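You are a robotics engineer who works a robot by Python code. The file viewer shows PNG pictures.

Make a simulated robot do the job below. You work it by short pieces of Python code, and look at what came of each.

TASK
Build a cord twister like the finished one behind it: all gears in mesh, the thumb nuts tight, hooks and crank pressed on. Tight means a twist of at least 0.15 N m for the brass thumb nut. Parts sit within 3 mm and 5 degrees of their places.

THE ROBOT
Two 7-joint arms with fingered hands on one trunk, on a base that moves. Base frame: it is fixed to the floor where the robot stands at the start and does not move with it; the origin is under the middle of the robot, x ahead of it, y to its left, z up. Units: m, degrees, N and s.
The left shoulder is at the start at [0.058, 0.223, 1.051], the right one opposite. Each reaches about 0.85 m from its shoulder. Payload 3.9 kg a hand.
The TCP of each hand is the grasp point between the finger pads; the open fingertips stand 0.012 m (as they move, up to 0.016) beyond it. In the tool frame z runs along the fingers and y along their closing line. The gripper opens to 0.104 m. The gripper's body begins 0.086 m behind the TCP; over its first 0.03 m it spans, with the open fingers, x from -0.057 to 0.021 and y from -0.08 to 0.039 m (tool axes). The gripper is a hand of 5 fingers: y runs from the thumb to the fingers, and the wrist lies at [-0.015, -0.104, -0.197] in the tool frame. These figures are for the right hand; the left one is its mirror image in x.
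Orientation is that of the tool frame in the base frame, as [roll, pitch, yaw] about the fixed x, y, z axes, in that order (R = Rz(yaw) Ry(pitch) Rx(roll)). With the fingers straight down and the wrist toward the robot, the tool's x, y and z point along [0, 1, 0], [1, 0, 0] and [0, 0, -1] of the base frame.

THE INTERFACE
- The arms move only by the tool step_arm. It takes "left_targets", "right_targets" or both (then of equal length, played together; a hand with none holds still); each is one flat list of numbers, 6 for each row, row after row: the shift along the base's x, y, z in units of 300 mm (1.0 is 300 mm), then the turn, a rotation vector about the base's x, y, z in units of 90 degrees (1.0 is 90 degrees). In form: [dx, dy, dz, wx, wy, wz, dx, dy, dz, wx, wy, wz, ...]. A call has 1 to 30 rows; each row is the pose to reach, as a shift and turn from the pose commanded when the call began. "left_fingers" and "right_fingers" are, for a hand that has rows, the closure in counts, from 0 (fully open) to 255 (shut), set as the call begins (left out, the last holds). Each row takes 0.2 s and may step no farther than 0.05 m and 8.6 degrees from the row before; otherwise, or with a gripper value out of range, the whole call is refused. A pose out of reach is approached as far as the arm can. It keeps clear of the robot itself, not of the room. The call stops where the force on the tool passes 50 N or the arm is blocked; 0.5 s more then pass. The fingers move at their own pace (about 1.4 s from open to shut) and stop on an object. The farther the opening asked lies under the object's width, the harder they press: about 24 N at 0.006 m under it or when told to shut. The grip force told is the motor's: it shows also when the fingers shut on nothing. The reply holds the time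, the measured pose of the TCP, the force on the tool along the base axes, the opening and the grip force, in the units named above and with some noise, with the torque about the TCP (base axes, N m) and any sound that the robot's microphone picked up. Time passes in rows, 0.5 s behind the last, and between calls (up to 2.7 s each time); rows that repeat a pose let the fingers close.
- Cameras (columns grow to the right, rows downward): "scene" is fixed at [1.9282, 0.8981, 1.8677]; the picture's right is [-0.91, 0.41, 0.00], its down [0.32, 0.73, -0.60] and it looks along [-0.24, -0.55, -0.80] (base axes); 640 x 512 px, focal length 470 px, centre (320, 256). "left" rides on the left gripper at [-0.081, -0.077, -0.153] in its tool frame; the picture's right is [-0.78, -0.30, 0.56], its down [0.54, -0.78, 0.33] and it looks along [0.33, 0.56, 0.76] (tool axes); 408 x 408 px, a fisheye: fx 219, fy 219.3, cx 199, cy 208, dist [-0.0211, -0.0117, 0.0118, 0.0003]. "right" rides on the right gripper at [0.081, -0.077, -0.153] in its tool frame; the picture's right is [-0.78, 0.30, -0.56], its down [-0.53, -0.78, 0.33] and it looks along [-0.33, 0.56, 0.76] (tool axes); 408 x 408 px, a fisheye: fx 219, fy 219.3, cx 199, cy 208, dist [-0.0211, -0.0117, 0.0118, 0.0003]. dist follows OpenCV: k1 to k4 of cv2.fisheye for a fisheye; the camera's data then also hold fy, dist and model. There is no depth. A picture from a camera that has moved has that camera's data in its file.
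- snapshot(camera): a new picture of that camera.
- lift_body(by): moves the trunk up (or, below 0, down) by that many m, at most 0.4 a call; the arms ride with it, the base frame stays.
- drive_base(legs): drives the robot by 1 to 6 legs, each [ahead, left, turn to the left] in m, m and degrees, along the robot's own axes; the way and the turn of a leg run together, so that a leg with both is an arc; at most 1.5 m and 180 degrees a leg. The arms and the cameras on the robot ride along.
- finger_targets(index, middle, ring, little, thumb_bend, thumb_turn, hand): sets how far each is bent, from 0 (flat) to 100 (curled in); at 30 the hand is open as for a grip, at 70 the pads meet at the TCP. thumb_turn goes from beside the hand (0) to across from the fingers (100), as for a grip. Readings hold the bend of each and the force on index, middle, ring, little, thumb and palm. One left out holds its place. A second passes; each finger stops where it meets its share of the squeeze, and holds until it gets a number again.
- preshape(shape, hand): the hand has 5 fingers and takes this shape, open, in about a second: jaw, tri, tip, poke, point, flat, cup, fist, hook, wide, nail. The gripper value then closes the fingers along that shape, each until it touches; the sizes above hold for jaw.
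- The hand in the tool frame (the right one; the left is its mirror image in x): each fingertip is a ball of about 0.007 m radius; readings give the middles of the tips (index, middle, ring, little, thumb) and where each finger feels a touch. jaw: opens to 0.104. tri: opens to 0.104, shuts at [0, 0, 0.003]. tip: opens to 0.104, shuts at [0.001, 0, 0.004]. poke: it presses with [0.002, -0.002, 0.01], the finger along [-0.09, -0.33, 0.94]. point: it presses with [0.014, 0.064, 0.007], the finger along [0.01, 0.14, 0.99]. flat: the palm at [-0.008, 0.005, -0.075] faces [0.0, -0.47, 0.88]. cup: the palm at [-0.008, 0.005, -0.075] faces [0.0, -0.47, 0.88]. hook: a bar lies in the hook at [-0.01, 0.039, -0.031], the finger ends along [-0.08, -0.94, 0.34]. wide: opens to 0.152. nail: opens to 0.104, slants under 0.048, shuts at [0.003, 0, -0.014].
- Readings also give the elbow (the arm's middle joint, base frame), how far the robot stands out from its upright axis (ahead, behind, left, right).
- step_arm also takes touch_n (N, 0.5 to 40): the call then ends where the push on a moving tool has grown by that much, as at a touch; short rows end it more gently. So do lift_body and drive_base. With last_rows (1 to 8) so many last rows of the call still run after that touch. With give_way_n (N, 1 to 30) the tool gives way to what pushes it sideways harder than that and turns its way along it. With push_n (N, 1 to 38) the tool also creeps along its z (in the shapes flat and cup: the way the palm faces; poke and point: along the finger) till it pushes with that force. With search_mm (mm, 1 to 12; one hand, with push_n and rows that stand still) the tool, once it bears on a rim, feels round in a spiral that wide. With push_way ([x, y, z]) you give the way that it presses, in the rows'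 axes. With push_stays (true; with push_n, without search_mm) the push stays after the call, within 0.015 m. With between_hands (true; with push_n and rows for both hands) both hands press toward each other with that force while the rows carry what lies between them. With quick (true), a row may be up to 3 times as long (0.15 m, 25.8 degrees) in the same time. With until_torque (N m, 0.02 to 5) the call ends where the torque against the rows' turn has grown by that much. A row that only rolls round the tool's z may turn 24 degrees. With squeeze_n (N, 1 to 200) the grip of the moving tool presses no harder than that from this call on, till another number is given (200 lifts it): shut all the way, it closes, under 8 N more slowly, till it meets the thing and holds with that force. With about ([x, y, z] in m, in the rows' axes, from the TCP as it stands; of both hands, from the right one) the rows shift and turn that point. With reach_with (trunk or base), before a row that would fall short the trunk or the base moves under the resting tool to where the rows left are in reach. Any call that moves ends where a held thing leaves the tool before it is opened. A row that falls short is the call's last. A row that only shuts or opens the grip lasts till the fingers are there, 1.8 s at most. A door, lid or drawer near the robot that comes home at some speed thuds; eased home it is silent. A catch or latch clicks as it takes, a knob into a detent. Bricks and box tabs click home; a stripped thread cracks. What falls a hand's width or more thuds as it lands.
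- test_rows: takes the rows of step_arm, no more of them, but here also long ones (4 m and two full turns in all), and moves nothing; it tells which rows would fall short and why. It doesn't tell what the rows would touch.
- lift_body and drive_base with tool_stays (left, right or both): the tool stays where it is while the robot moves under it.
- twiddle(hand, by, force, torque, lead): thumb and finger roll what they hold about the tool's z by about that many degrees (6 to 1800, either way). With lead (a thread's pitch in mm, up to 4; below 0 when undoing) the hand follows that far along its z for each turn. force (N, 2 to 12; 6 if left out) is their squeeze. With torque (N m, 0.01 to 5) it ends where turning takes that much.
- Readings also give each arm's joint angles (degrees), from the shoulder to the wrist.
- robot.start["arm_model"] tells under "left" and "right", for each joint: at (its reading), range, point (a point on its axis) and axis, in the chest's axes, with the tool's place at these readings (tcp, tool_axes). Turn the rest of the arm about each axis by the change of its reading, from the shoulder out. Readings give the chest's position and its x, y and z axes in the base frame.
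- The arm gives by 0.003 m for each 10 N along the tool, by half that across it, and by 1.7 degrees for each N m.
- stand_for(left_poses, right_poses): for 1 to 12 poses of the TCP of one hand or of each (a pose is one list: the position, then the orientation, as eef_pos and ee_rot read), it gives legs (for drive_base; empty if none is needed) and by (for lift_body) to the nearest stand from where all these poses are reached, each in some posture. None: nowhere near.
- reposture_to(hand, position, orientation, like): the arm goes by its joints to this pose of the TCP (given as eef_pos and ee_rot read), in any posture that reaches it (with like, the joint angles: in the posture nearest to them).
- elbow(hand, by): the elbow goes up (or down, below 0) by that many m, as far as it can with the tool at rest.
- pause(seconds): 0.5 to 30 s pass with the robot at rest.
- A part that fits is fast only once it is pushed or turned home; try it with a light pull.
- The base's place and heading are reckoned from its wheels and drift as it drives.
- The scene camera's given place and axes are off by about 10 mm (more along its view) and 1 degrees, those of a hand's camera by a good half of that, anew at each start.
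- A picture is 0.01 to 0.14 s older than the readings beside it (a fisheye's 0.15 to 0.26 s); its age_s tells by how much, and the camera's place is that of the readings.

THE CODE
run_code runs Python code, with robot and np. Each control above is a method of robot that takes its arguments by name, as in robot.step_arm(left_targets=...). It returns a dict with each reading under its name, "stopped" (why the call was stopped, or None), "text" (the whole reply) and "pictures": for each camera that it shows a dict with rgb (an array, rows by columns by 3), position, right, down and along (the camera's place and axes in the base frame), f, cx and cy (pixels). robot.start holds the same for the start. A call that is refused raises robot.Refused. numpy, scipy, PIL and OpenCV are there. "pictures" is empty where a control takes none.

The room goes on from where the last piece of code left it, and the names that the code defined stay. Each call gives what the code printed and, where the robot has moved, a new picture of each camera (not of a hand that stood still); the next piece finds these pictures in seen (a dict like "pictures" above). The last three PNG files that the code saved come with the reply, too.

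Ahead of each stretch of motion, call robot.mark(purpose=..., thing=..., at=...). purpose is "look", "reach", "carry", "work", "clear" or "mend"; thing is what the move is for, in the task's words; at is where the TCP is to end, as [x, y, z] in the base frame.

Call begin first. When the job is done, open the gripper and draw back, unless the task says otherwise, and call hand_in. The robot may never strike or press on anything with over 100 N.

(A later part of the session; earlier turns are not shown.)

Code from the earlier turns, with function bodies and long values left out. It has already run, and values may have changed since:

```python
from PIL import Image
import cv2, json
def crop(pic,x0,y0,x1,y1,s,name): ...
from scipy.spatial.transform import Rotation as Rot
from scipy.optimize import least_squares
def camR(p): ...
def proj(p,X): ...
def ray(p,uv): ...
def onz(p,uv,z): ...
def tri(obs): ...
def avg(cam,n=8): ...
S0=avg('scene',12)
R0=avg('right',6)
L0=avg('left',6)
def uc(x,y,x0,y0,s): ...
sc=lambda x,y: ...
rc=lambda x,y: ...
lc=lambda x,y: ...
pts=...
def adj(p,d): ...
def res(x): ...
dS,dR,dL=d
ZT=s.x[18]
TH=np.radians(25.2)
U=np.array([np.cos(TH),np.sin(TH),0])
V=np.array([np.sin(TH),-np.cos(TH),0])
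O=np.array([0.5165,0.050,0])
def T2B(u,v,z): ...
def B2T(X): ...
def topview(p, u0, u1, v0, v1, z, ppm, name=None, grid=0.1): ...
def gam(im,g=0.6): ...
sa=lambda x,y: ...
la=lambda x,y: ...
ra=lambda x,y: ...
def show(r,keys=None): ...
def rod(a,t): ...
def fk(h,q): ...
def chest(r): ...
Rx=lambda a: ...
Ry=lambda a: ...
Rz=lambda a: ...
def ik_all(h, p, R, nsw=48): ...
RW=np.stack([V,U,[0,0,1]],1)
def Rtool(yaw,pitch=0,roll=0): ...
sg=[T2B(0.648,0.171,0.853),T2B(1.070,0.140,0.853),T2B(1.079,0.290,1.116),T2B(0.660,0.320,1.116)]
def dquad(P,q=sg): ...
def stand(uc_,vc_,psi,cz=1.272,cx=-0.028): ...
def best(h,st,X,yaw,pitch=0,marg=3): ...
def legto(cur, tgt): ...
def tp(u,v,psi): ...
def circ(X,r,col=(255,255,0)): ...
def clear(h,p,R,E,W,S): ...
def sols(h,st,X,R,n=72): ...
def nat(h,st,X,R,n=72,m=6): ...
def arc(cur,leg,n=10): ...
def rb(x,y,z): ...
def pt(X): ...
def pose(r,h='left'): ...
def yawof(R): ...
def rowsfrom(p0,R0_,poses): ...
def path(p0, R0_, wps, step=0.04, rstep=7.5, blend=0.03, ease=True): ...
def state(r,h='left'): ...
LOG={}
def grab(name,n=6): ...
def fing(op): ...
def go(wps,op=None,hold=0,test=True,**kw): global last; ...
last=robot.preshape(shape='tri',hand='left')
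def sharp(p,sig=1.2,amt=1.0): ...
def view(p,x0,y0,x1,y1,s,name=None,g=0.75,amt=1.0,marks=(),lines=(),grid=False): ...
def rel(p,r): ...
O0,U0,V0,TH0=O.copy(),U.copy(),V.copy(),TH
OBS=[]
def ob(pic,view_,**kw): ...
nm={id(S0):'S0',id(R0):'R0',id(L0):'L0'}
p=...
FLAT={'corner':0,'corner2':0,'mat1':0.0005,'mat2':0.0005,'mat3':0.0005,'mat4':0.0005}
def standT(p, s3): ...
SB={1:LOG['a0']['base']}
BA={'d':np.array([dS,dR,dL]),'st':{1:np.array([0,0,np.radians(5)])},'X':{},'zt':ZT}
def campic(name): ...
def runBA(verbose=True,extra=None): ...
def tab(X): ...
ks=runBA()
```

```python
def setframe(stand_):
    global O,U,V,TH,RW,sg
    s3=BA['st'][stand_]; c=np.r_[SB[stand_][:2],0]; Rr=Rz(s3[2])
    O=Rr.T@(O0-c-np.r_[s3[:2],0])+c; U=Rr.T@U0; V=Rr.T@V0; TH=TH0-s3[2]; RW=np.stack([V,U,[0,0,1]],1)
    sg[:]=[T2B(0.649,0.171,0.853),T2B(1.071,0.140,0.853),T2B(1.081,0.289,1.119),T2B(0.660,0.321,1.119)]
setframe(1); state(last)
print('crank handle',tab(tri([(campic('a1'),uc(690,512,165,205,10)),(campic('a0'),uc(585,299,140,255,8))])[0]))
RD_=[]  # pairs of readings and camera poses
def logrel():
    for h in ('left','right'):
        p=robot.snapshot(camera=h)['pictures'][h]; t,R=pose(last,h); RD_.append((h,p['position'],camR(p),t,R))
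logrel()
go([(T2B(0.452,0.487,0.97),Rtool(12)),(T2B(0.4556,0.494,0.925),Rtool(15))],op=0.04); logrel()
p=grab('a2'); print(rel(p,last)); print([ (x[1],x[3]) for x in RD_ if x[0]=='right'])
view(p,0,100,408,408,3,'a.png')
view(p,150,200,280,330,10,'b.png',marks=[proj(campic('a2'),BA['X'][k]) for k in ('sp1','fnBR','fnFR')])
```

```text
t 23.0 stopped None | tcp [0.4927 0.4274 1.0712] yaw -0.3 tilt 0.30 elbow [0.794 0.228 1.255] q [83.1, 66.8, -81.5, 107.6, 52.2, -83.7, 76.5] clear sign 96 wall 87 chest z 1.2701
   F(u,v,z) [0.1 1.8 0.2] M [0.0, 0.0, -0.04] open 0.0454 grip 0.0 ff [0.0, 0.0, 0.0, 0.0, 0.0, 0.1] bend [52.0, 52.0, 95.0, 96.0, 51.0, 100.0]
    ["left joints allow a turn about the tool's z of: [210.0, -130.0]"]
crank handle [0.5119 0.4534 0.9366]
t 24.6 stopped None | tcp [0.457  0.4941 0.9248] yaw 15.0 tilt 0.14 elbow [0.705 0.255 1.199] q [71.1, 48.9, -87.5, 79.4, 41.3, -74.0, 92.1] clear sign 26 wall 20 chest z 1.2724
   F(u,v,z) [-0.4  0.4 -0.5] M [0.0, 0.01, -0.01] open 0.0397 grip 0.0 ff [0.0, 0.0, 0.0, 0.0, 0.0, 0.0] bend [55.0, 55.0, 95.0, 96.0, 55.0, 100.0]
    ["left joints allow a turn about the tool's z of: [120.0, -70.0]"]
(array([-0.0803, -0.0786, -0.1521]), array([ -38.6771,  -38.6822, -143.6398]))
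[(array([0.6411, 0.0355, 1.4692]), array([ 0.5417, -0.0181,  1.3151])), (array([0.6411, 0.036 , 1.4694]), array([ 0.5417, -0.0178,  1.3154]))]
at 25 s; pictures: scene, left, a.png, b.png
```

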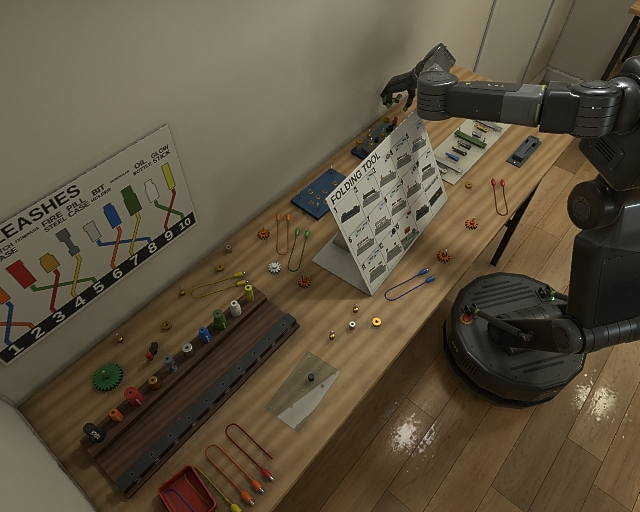

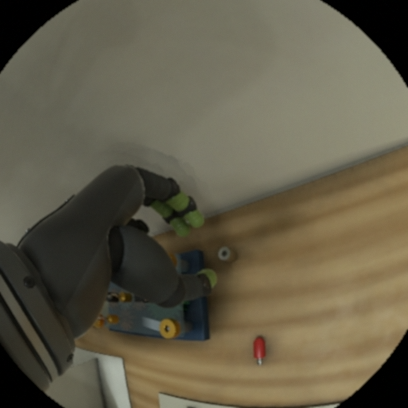

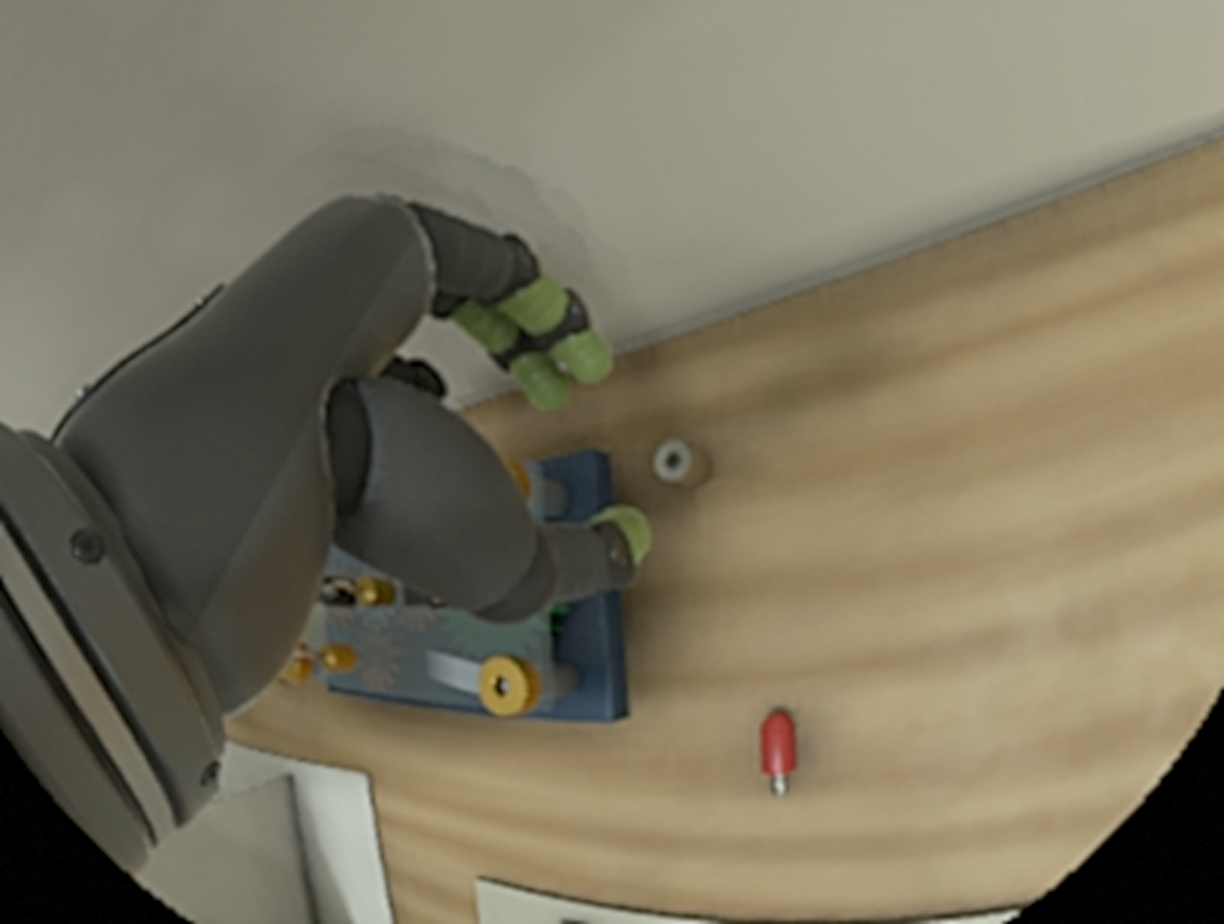

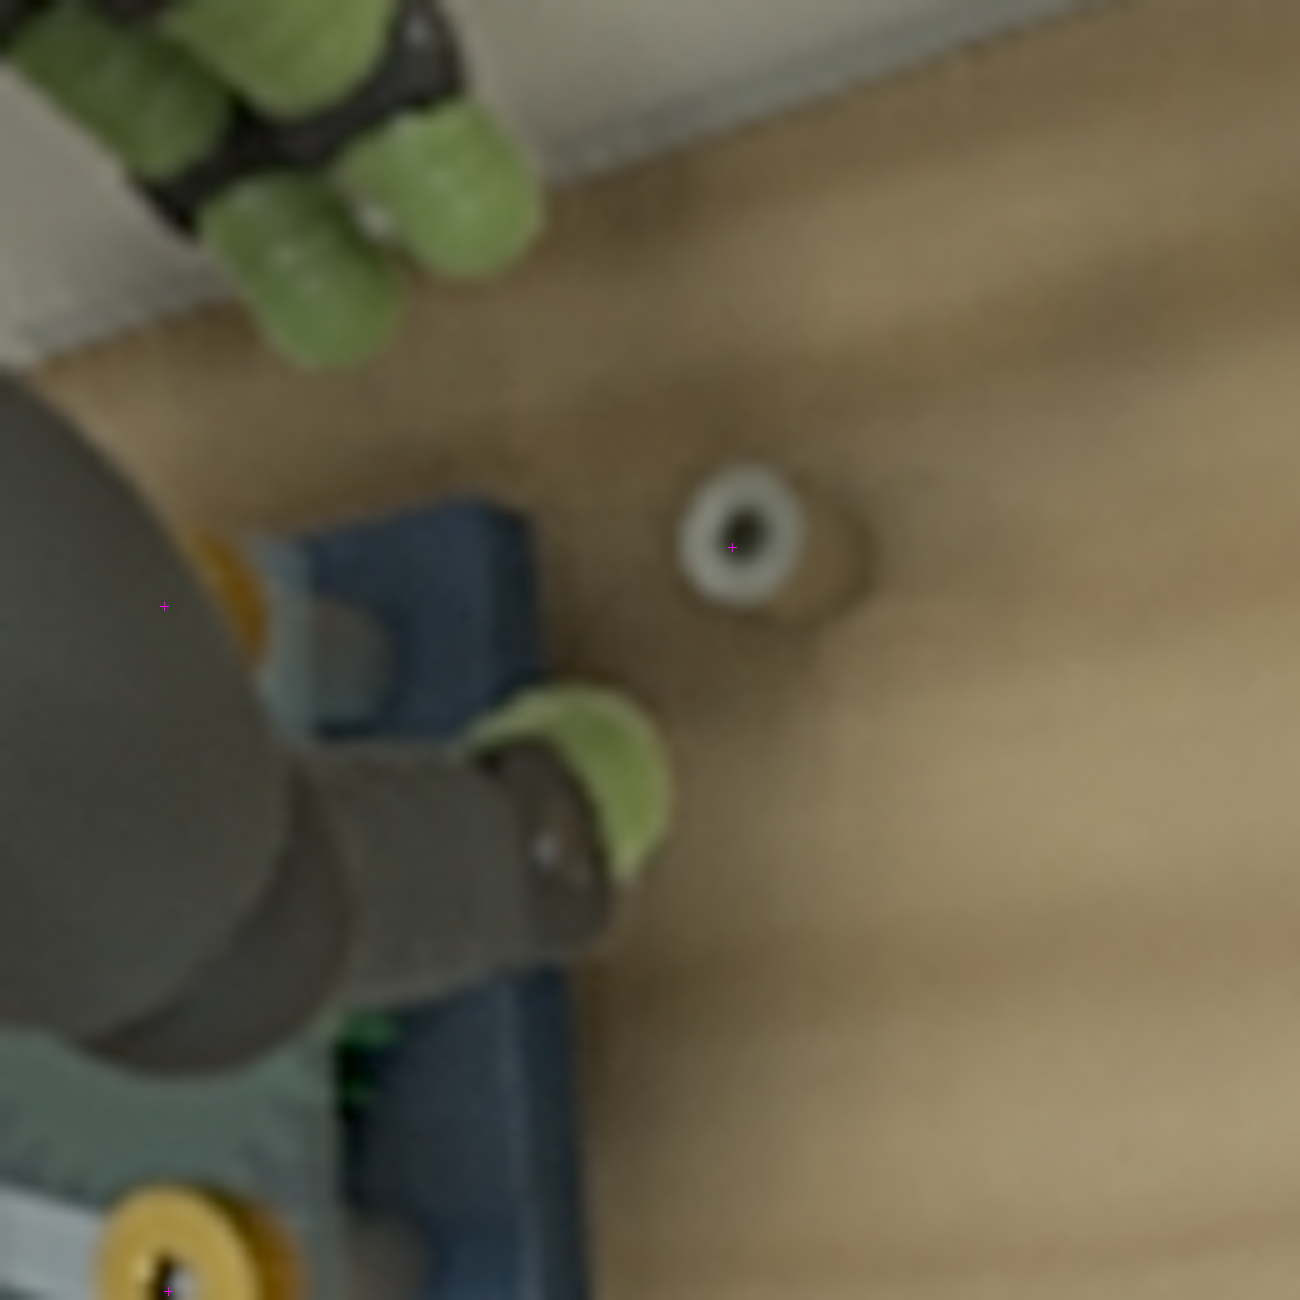

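```python
from scipy.ndimage import map_coordinates
from scipy.optimize import minimize
def samp(img,uv): return np.stack([map_coordinates(img[...,c],[uv[...,1],uv[...,0]],order=3,prefilter=False,mode='nearest') for c in range(3)],-1)
def circ3(X,r,n=48,a0=0,a1=2*np.pi):
    a=np.linspace(a0,a1,n); return np.asarray(X)+r*np.stack([np.cos(a),np.sin(a),0*a],-1)
def fitring(p,uv0,z,radii,signs=None,w=(1,1,1),fitr=True,arc=None):
    # concentric horizontal circles at height z; maximise the radial gradient
    img=p['rgbf']; X0=onz(p,uv0,z); px=np.linalg.norm(X0-p['position'])/p['f']; w=np.array(w,float)
    a=np.linspace(0,2*np.pi,60,endpoint=False) if arc is None else np.linspace(*arc,40); D=np.stack([np.cos(a),np.sin(a),0*a],-1)
    def f(x):
        X=X0+np.r_[x[:2],0]*px; s=0
        for i,r in enumerate(radii):
            rr=r+(x[2+i]*px if fitr else 0)
            g=samp(img,proj(p,X+(rr+0.5*px)*D))-samp(img,proj(p,X+(rr-0.5*px)*D))
            g=np.linalg.norm(g,axis=-1) if signs is None else signs[i]*(g@w)
            s+=np.mean(np.sign(g)*np.sqrt(np.abs(g)+0.5))
        return -s
    n=2+(len(radii) if fitr else 0)
    s=minimize(f,np.zeros(n),method='Nelder-Mead',options=dict(xatol=0.01,fatol=1e-4,initial_simplex=np.r_[np.zeros((1,n)),0.5*np.eye(n)]))
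    X=X0+np.r_[s.x[:2],0]*px
    return proj(p,X),X,np.array(radii)+(s.x[2:]*px if fitr else 0)
p=campic('a2')
uv,X,rr=fitring(p,uc(743,535,150,200,10),0.8775,[0.007,0.003],[-1,1]); print(uv,uc(743,535,150,200,10),tab(X),rr); ob('a2',None,sp1=uv)
uv,X,rr=fitring(p,uc(503,686,0,100,3),0.903,[0.011],[-1]); print(uv,uc(503,686,0,100,3),tab(X),rr); ob('a2',None,fnFR=uv)
ob('a2',(0,100,3),sbR=(368,772),mat4=(476,877))
ks=runBA(); setframe(1)
for k in ('sp1','fnFR','mat4','sbR','bS'): print(k,tab(BA['X'][k]))
p=campic('a2')
print('wall foot',tab(onz(p,uc(800,112,150,200,10),BA['zt'])),tab(onz(p,uc(1050,20,150,200,10),BA['zt'])),tab(onz(p,uc(800,85,150,200,10),BA['zt'])))
# the tool pose from the camera's pose
RTC=Rot.from_rotvec([-38.70,-38.59,-143.53],degrees=True).as_matrix(); CTC=np.array([-0.081,-0.077,-0.153])
def toolfromcam(p): R=camR(p)@RTC.T; u_,_,vt=np.linalg.svd(R); R=u_@vt; return p['position']-R@CTC,R
q=LOG['a2']; t,R=toolfromcam(q); print(B2T(t),B2T(q['tcp']))
pa=adj(q,BA['d'][2]); X=tab(BA['X']['sp1'])
Xs=T2B(*X)
view(q,150,190,280,320,10,'a.png',marks=[proj(pa,t+R@x) for x in q['tips']],lines=[proj(pa,circ3(Xs,0.007)),proj(pa,circ3(T2B(X[0],X[1],BA['zt']),0.007))])
```

```text
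[223.7283 253.0872] (223.85, 253.05) [0.4544 0.4967 0.8775] [0.0069 0.0026]
[166.7472 328.3687] (167.33333333333334, 328.33333333333337) [0.5132 0.4233 0.903 ] [0.0105]
cost 24.2 n 186 zt 0.8530+-0.0040
dL [ 0.002  -0.      0.0035  0.0007 -0.0035 -0.0099] sd [0.0025 0.0021 0.0031 0.0022 0.0026 0.0019]
{1: array([ 0.0216, -0.0096,  4.568 ])}
L0 rms 0.34 {'mat1': array([0.3, 0.9])}
R0 rms 0.14 {}
S0 rms 0.22 {}
a0 rms 0.17 {'fnBR': array([ 0.7, -0. ])}
a1 rms 0.13 {}
a2 rms 0.10 {}
sp1 [0.4591 0.4972 0.874 ]
fnFR [0.5158 0.4227 0.9035]
mat4 [0.5869 0.3168 0.8536]
sbR [0.6675 0.3603 0.8505]
bS [0.9057 0.4607 0.866 ]
wall foot [0.4549 0.5529 0.853 ] [0.4219 0.5536 0.853 ] [0.4544 0.5564 0.853 ]
[0.4595 0.4917 0.9239] [0.4593 0.4933 0.9248]
at 25 s; pictures: a.png
```

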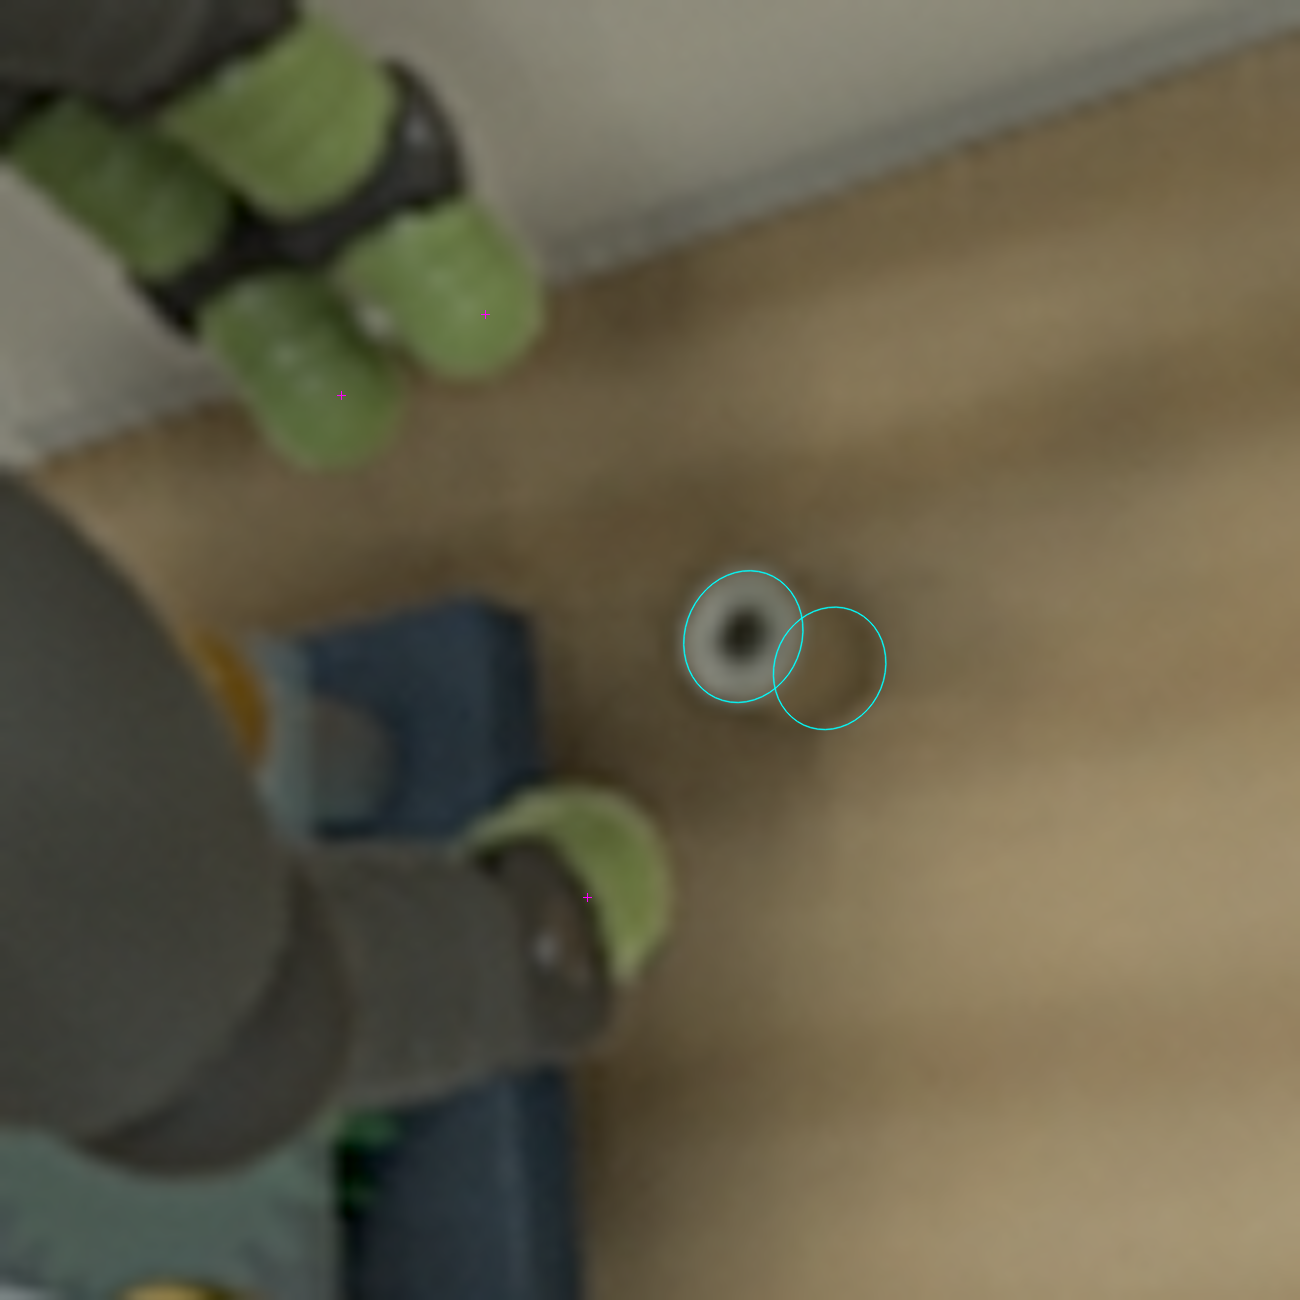

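```python
TIPOBS=[]
q=LOG['a2']
for i,xy in ((0,(470,305)),(1,(330,395)),(4,(588,873))): TIPOBS.append((q['tips'][i],np.array(uc(*xy,150,190,10))))
def toolcam(d=None):
    q=LOG['a2']; c={k:q[k] for k in ('f','fy','cx','cy','dist','model')}; c['position']=CTC; c['right'],c['down'],c['along']=RTC.T
    return adj(c,BA['d'][2] if d is None else d)
def extra():
    c=toolcam(); return np.concatenate([(proj(c,x)-uv)/0.7 for x,uv in TIPOBS])
ks=runBA(False,extra); setframe(1); print(extra()*0.7)
for k in ('sp1','fnFR','mat4','sbR','bS'): print(k,tab(BA['X'][k]))
robot.mark(purpose='reach',thing='spacer (elbow up over the sign)',at=list(T2B(0.459,0.497,0.868)))
last=robot.elbow(hand='left',by=0.07); state(last); logrel(); print(rel(robot.snapshot(camera='left')['pictures']['left'],last))
```

```text
cost 27.7 n 192 zt 0.8528+-0.0019
dL [ 0.0026  0.0012  0.0025  0.0026 -0.0023 -0.0091] sd [0.0005 0.0006 0.0019 0.0018 0.0013 0.0018]
{1: array([ 0.0211, -0.0127,  4.5908])}
L0 rms 0.34 {'mat1': array([0.2, 0.8])}
a0 rms 0.17 {'fnBR': array([ 0.7, -0. ])}
[ 0.6707 -0.0368  0.4139 -0.9243 -0.938   1.0599]
sp1 [0.457  0.4987 0.8736]
fnFR [0.5139 0.4241 0.9032]
mat4 [0.585  0.3184 0.8533]
sbR [0.6656 0.362  0.8501]
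bS [0.9034 0.4628 0.8656]
t 25.9 stopped None | tcp [0.4573 0.4947 0.9237] yaw 15.0 tilt 0.14 elbow [0.679 0.267 1.271] q [91.6, 45.0, -121.7, 79.1, 54.9, -61.9, 103.5] clear sign 76 wall 19 chest z 1.2743
   F(u,v,z) [0.2 0.9 0.2] M [0.03, -0.04, 0.02] open 0.0397 grip 0.1 ff [0.1, 0.0, 0.0, 0.0, 0.0, 0.0] bend [55.0, 55.0, 95.0, 96.0, 55.0, 100.0]
(array([-0.0807, -0.0758, -0.1521]), array([ -38.6333,  -38.556 , -143.6331]))
at 26 s; pictures: scene
```

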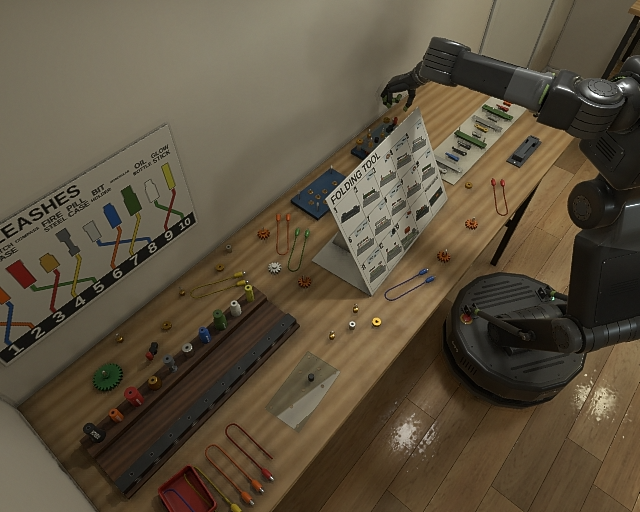

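```python
grab('a3')
for k in ('a2','a3'):
    q=LOG[k]; t,R=toolfromcam(q); p=campic(k)
    uv,X,rr=fitring(p,(223.7,253.1),0.8736,[0.007,0.003],[-1,1]); uv2,X2,rr=fitring(p,(166.7,328.4),0.9032,[0.0105],[-1])
    print(k,'cam tcp',B2T(t),'read',B2T(q['tcp']),'uv',uv,uv2,'X',tab(X),tab(X2), 'yaw',yawof(R),yawof(q['R']))
for x in RD_:
    print(x[0],x[1],x[3],x[1]-x[3])
```

```text
a2 cam tcp [0.4579 0.4943 0.9239] read [0.4578 0.4959 0.9248] uv [223.7283 253.0832] [166.7452 328.3665] X [0.457  0.4988 0.8736] [0.5138 0.4241 0.9032] yaw 15.08242256770694 14.990993154938112
a3 cam tcp [0.4577 0.4956 0.9226] read [0.4573 0.4947 0.9237] uv [223.6553 254.1382] [166.5717 328.9566] X [0.4564 0.4986 0.8736] [0.5129 0.4249 0.9032] yaw 15.057590377260826 14.990993154938112
left [ 0.9773 -0.0921  1.2226] [ 1.0795 -0.1369  1.0712] [-0.1022  0.0448  0.1514]
right [0.6411 0.0355 1.4692] [ 0.5417 -0.0181  1.3151] [0.0994 0.0536 0.1541]
left [ 0.9586 -0.1944  1.0769] [ 1.0696 -0.2119  0.9248] [-0.111   0.0175  0.1521]
right [0.6411 0.036  1.4694] [ 0.5417 -0.0178  1.3154] [0.0994 0.0538 0.154 ]
left [ 0.959  -0.1959  1.0758] [ 1.0687 -0.2109  0.9237] [-0.1097  0.015   0.1521]
right [0.6406 0.0356 1.469 ] [ 0.5412 -0.0181  1.3149] [0.0994 0.0537 0.1541]
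at 26 s; pictures: none, as the robot has not moved
```

```python
def cur():
    return toolfromcam(robot.snapshot(camera='left')['pictures']['left'])
def go(wps,op=None,hold=0,test=True,after=None,**kw):
    global last
    pk={k:kw.pop(k) for k in ('step','rstep','blend','ease') if k in kw}
    p0,R0_=cur(); ps=path(p0,R0_,wps,**pk); ps+= [ps[-1]]*hold
    if after is not None:
        ps+=[(ps[-1][0]+a,ps[-1][1]) for a in after]; kw['last_rows']=len(after)
    rows=rowsfrom(p0,R0_,ps); assert len(ps)<=30,len(ps)
    if test:
        t=robot.test_rows(left_targets=rows)['text']
        if 'every row is in reach' not in t: print(t); raise RuntimeError('not in reach')
    if op is not None: kw['left_fingers']=fing(op)
    last=robot.step_arm(left_targets=rows,**kw); state(last); t,R=cur(); print('   cam tcp',B2T(t),'yaw %.1f'%yawof(R),'z axis',RW.T@R[:,2]); return last
Z=np.array([0,0,1.])
R=Rtool(15); c=T2B(0.4567,0.4987,0)-R@np.array([-0.0004,0.001,0])
robot.mark(purpose='reach',thing='spacer',at=list(c+Z*0.866))
go([(c+Z*0.905,R),(c+Z*0.873,R)],op=0.034,step=0.02)
q=grab('a4'); pa=adj(q,BA['d'][2]); t,R_=toolfromcam(q)
view(q,150,190,280,320,10,'a.png',marks=[proj(pa,t+R_@x) for x in q['tips']],lines=[proj(pa,circ3(T2B(0.4567,0.4987,0.8736),0.007)),proj(pa,circ3(T2B(0.4567,0.4987,BA['zt']),0.007))])
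```

```text
t 27.3 stopped None | tcp [0.4561 0.4966 0.8739] yaw 14.9 tilt 0.10 elbow [0.664 0.269 1.239] q [84.8, 42.0, -120.9, 73.2, 52.1, -57.9, 105.7] clear sign 50 wall 17 chest z 1.2743
   F(u,v,z) [-0.4 -0.6 -0.4] M [0.04, 0.02, -0.02] open 0.0325 grip 0.1 ff [0.0, 0.0, 0.0, 0.1, 0.0, 0.0] bend [57.0, 57.0, 95.0, 96.0, 57.0, 100.0]
    ["left joints allow a turn about the tool's z of: [50.0, -60.0]"]
   cam tcp [0.4546 0.4974 0.8748] yaw 14.9 z axis [ 0.0017 -0.0032 -1.    ]
at 27 s; pictures: scene, left, a.png
```

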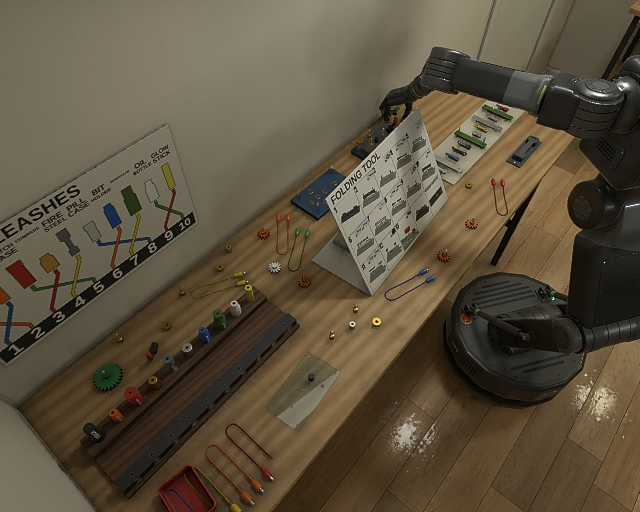

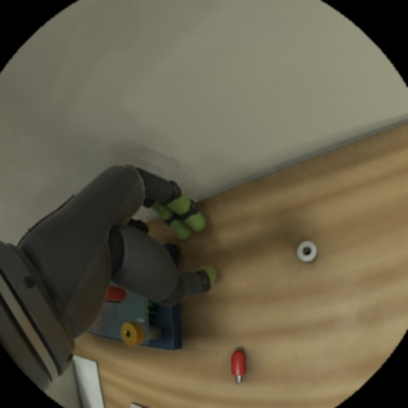

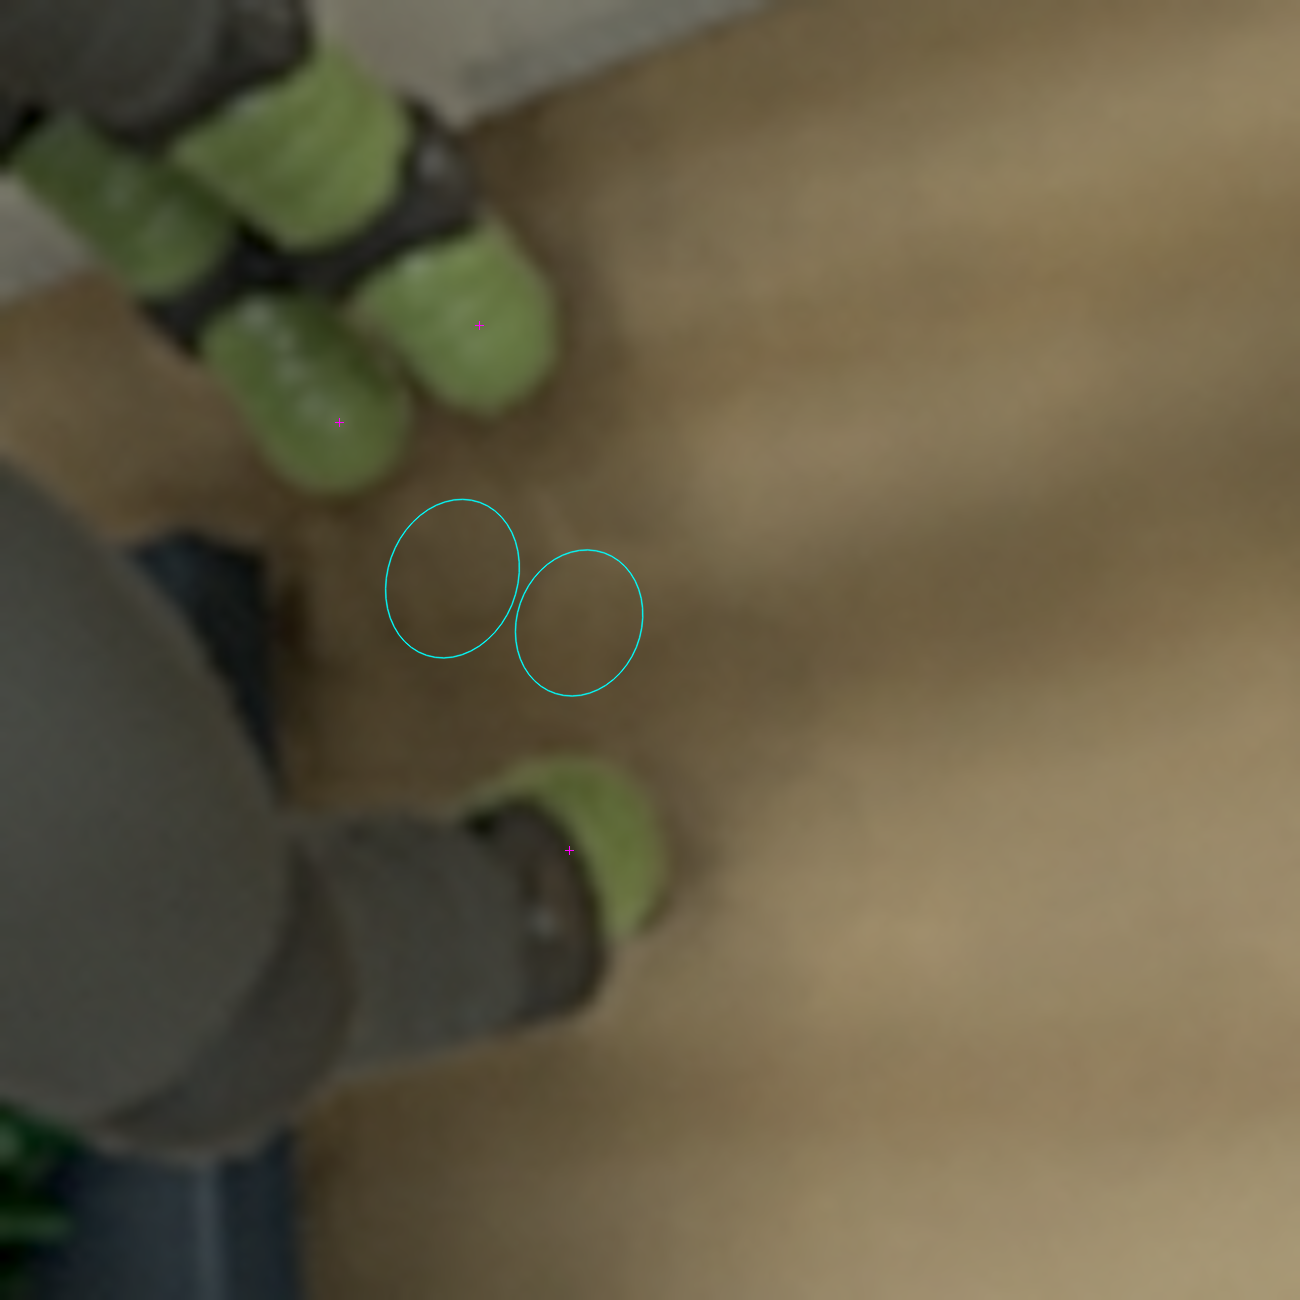

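```python
p=campic('a4')
uv,X,rr=fitring(p,(306.7,251),0.8720,[0.007,0.003],[-1,1]); print(uv,tab(X),rr)
view(LOG['a4'],260,205,350,295,10,'a.png',lines=[proj(p,circ3(X,0.007)),proj(p,circ3(X-Z*0.018,0.007))])
Sb=avg('scene',6); d=np.abs(Sb['rgbf']-S0['rgbf']).max(-1)
Image.fromarray(cv2.resize(np.clip(d*4,0,255).astype(np.uint8),None,fx=2,fy=2)).save('b.png')
view(LOG['a4'],0,180,408,408,3,'c.png')
print(last['text'])
```

```text
[306.4359 250.6308] [0.3672 0.4733 0.872 ] [0.0069 0.0029]
t: 27.3
left_eef_pos: [1.0683, -0.2131, 0.8739]
left_ee_rot: [180.0, 0.1, 35.5]
left_wrist_force: [-0.6, 0.4, -0.4]
left_moment: [0.04, 0.02, -0.02]
left_opening: 0.0325
left_grasp_force: 0.1
left_shape: tri
left_bend: [57.0, 57.0, 95.0, 96.0, 57.0, 100.0]
left_finger forces: [0.0, 0.0, 0.0, 0.1, 0.0, 0.0]
left_fingertips: [[-0.0075, 0.0239, 0.0041], [0.0096, 0.0235, 0.0042], [0.0248, -0.0067, -0.0553], [0.0373, -0.0085, -0.0622], [0.0002, -0.0245, 0.0033]]
left_joint angles: [84.8, 42.0, -120.9, 73.2, 52.1, -57.9, 105.7]
left_elbow: [1.183, 0.0731, 1.2392]
right_eef_pos: [0.5414, -0.0179, 1.3152]
right_ee_rot: [179.9, -0.1, -14.7]
right_wrist_force: [-0.4, 0.2, 0.5]
right_moment: [-0.02, -0.01, -0.01]
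right_opening: 0.1036
right_grasp_force: 0.0
right_shape: jaw
right_bend: [30.0, 30.0, 30.0, 30.0, 30.0, 97.0]
right_finger forces: [0.1, 0.1, 0.0, 0.1, 0.1, 0.1]
right_fingertips: [[0.0062, 0.0579, 0.0036], [-0.011, 0.0589, 0.0039], [-0.0274, 0.0589, -0.0001], [-0.0429, 0.057, -0.0189], [0.0002, -0.0589, 0.0013]]
right_joint angles: [105.5, 36.5, -67.1, 92.3, -107.2, 99.7, -129.2]
right_elbow: [0.373, 0.2744, 1.3576]
left joints allow a turn about the tool's z of: [50.0, -60.0]
trunk travel left (down, up): [-0.387, 0.005]
robot x, y, heading: [0.8364, 0.437, -104.7]
stands out: [0.618, 0.302, 0.506, 0.48]
chest position: [0.8418, 0.4655, 1.2743]
chest axes: [[-0.2534, -0.9674, -0.0023], [0.9674, -0.2534, -0.0005], [-0.0001, -0.0023, 1.0]]
at 27 s; pictures: a.png, b.png, c.png
```

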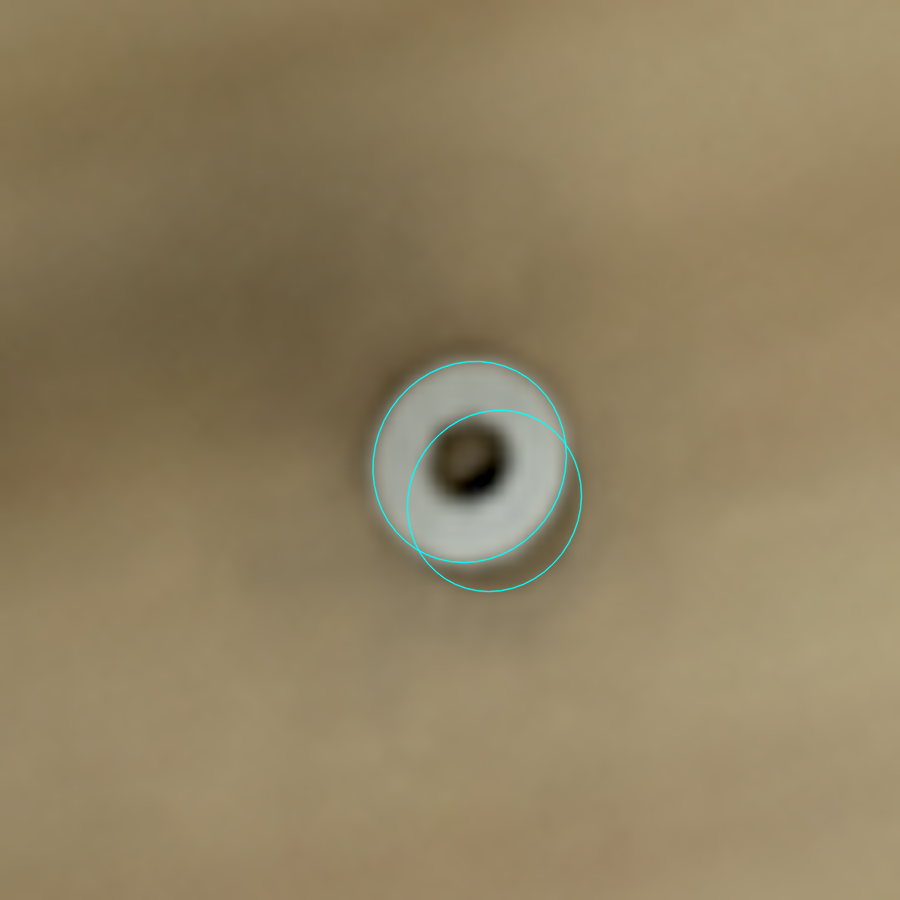

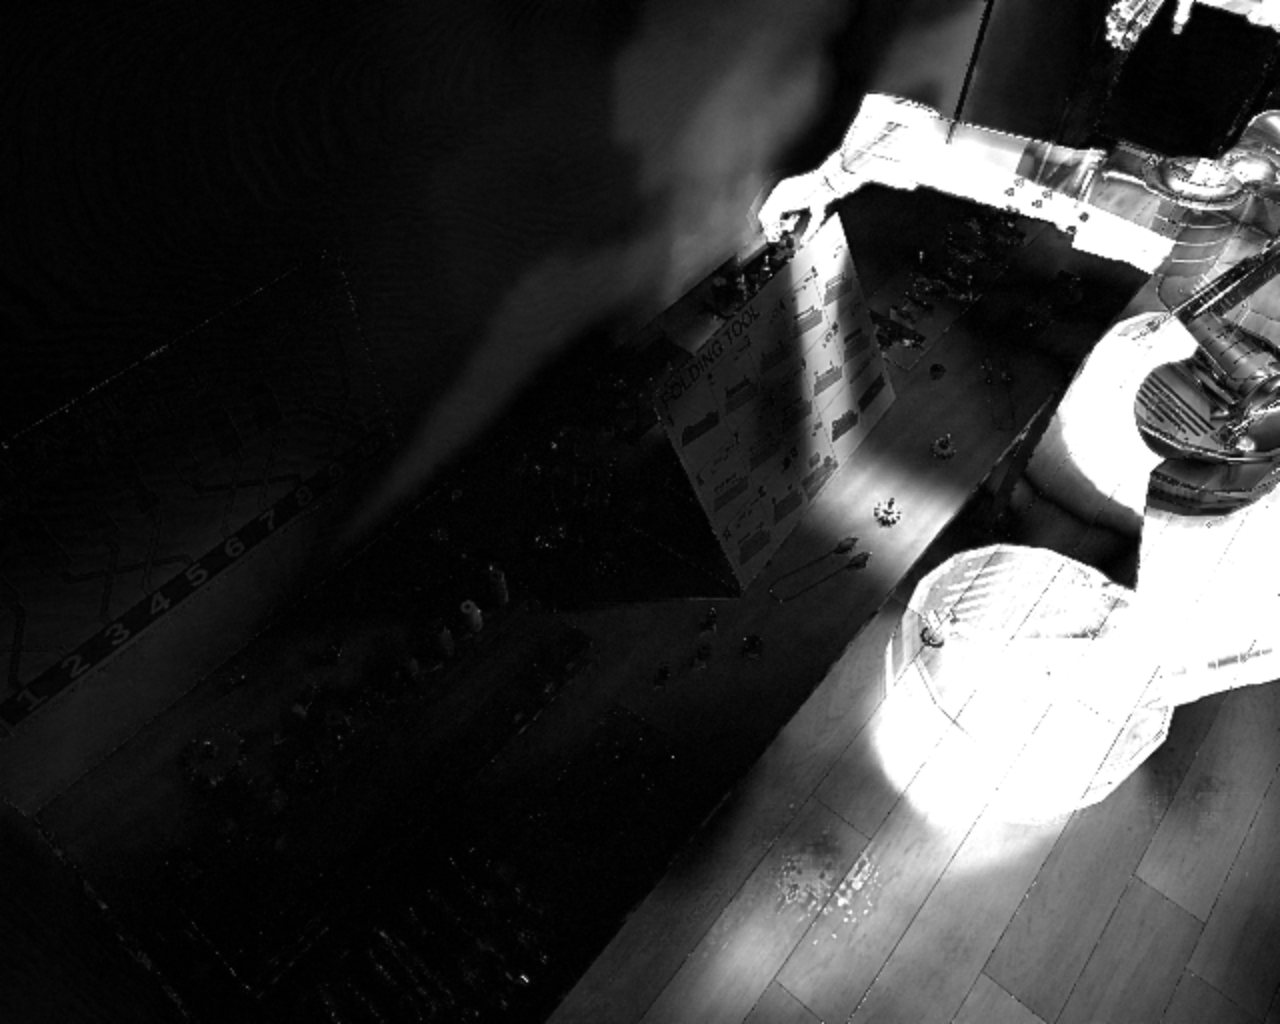

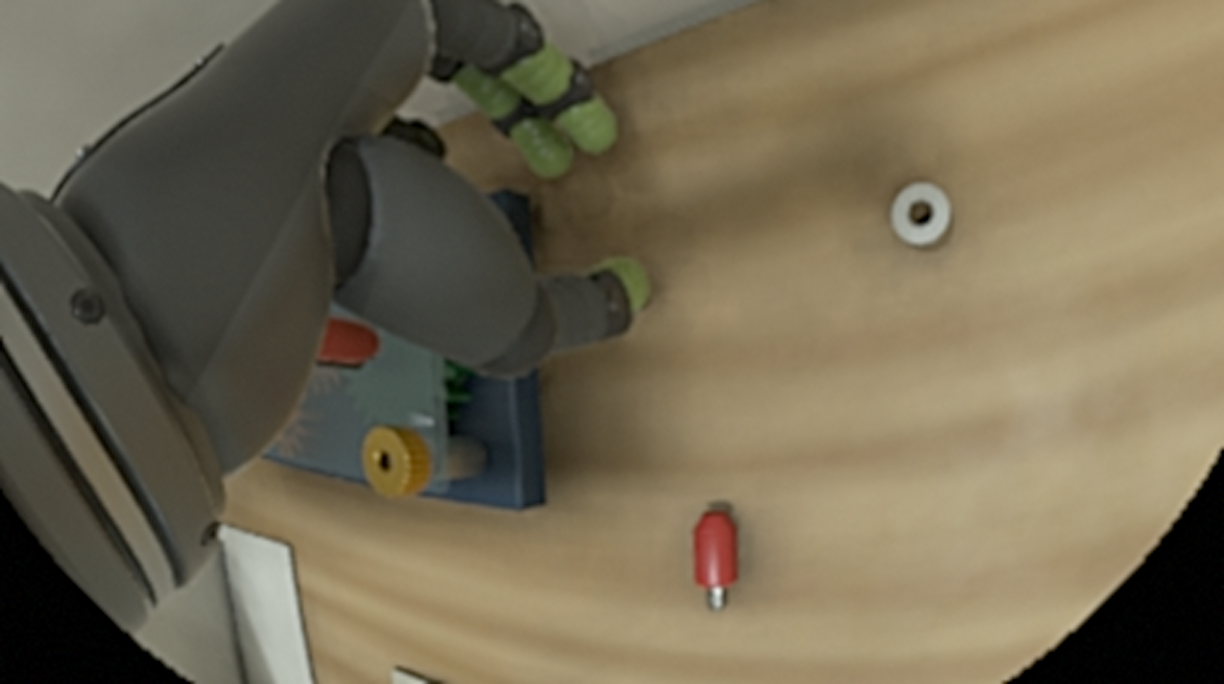

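```python
R=Rtool(0); c=T2B(0.3672,0.4733,0)-R@np.array([-0.0004,0.001,0]); t,_=cur()
robot.mark(purpose='mend',thing='spacer that has moved',at=list(c+Z*0.866))
go([(t+Z*0.02-U*0.015,Rtool(12)),(c+Z*0.897+U*0.012,R),(c+Z*0.888,R),(c+Z*0.873,R)],step=0.025,blend=0.012)
q=grab('a5'); pa=adj(q,BA['d'][2]); t,R_=toolfromcam(q)
view(q,150,190,280,320,10,'a.png',marks=[proj(pa,t+R_@x) for x in q['tips']],lines=[proj(pa,circ3(T2B(0.3672,0.4733,0.872),0.007)),proj(pa,circ3(T2B(0.3672,0.4733,BA['zt']),0.007))])
```

```text
t 29.7 stopped None | tcp [0.3688 0.4732 0.8737] yaw -0.1 tilt 0.45 elbow [0.62  0.268 1.237] q [84.3, 33.7, -120.8, 70.8, 51.3, -53.3, 98.5] clear sign 73 wall 42 chest z 1.2748
   F(u,v,z) [ 0.4  0.8 -0.2] M [0.02, -0.05, -0.03] open 0.0325 grip 0.0 ff [0.0, 0.0, 0.0, 0.0, 0.0, 0.0] bend [57.0, 57.0, 95.0, 96.0, 57.0, 100.0]
    ["left joints allow a turn about the tool's z of: [40.0, -60.0]"]
   cam tcp [0.3688 0.4732 0.8715] yaw -0.1 z axis [ 0.0026  0.007  -1.    ]
at 30 s; pictures: scene, left, a.png
```

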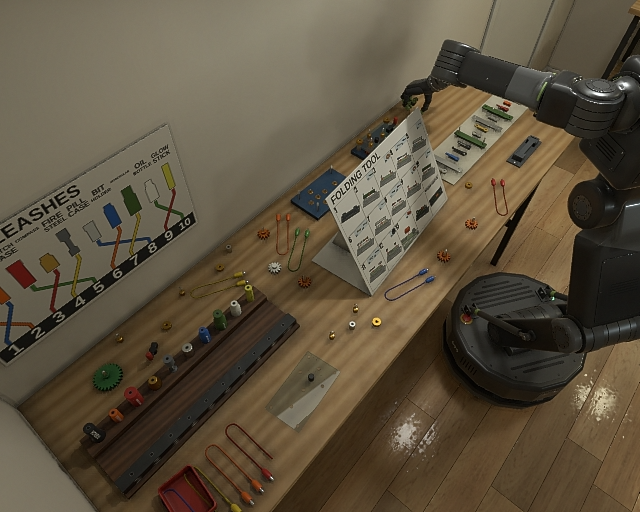

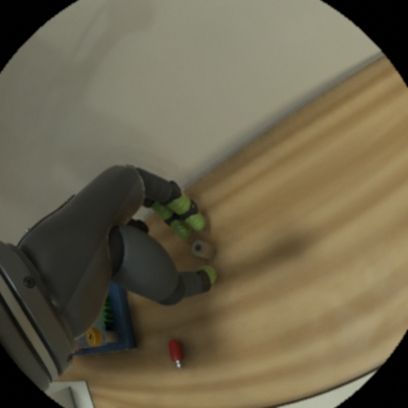

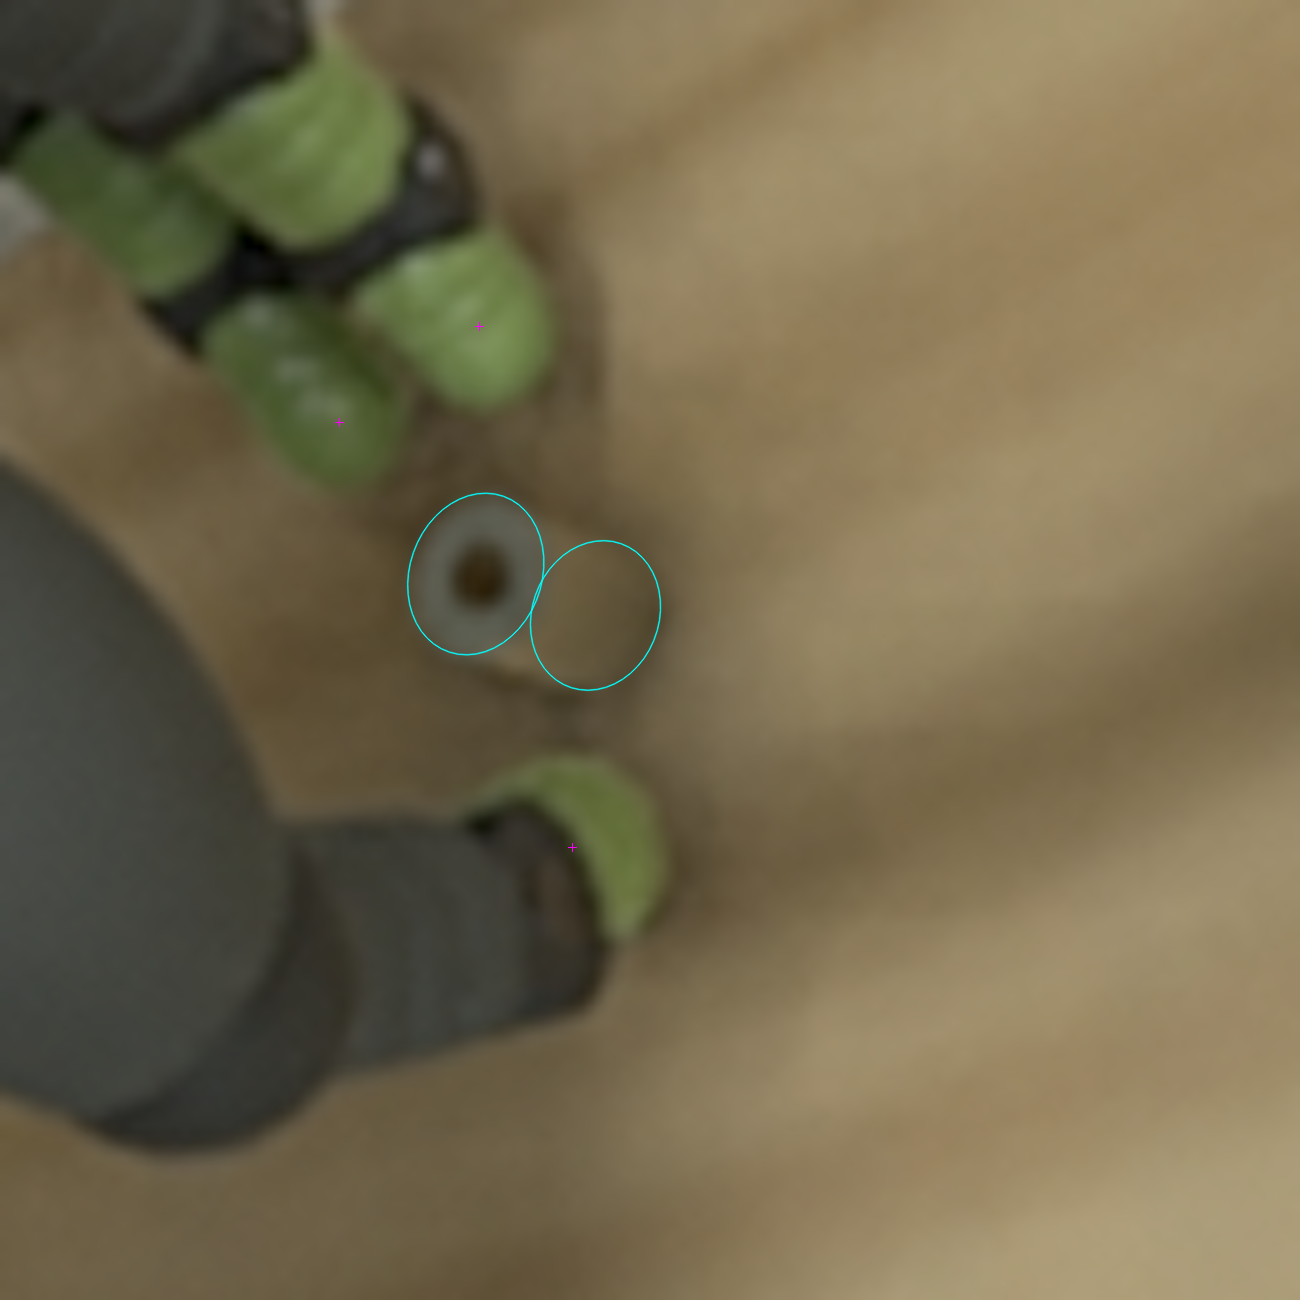

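```python
pa=adj(LOG['a5'],BA['d'][2]); t,R=cur()
uv,X,rr=fitring(pa,uc(480,578,150,190,10),0.872,[0.007,0.003],[-1,1],w=(-0.5,0.3,1)); print(uv,B2T(X),rr,R.T@(X-t))
c=np.r_[X[:2],0]-Rtool(0)@np.array([-0.0004,0.001,0])
robot.mark(purpose='reach',thing='spacer',at=list(c+Z*0.866))
go([(c+Z*0.868,Rtool(0)),(c+Z*0.859,Rtool(0))],step=0.003,ease=False,blend=0,touch_n=2.0)
print(last['left_fingertips'])
```

```text
[197.5965 247.3118] [0.3667 0.4726 0.872 ] [0.0069 0.0028] [-0.002  -0.0006 -0.0005]
t 31.5 stopped stopped in row 5 (left hand): the force on the tool changed by as much as was asked; the commanded pose now lies on the row's line, as far along as the tool got | tcp [0.367  0.4718 0.8621] yaw -0.1 tilt 0.10 elbow [0.614 0.263 1.23 ] q [82.8, 33.1, -120.3, 69.4, 51.0, -52.5, 98.8] clear sign 70 wall 43 chest z 1.2748
   F(u,v,z) [ 0.4 -0.9  1.4] M [-0.04, -0.02, 0.01] open 0.0336 grip 0.2 ff [0.9, 0.0, 0.0, 0.0, 0.0, 0.0] bend [57.0, 57.0, 95.0, 96.0, 57.0, 100.0]
    ["left joints allow a turn about the tool's z of: [40.0, -60.0]", "stopped in row 5 (left hand): the force on the tool changed by as much as was asked; the commanded pose now lies on the row's line, as far along as the tool got", 'left_touch: [[-0.0132, 0.0236, 0.0113], -, -, -, -]']
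   cam tcp [0.3677 0.4706 0.8603] yaw 0.0 z axis [-0.0043  0.0007 -1.    ]
[[-0.008, 0.0244, 0.0052], [0.0096, 0.0235, 0.0042], [0.0248, -0.0067, -0.0553], [0.0373, -0.0085, -0.0622], [-0.0004, -0.0246, 0.0028]]
at 31 s; pictures: scene, left
```

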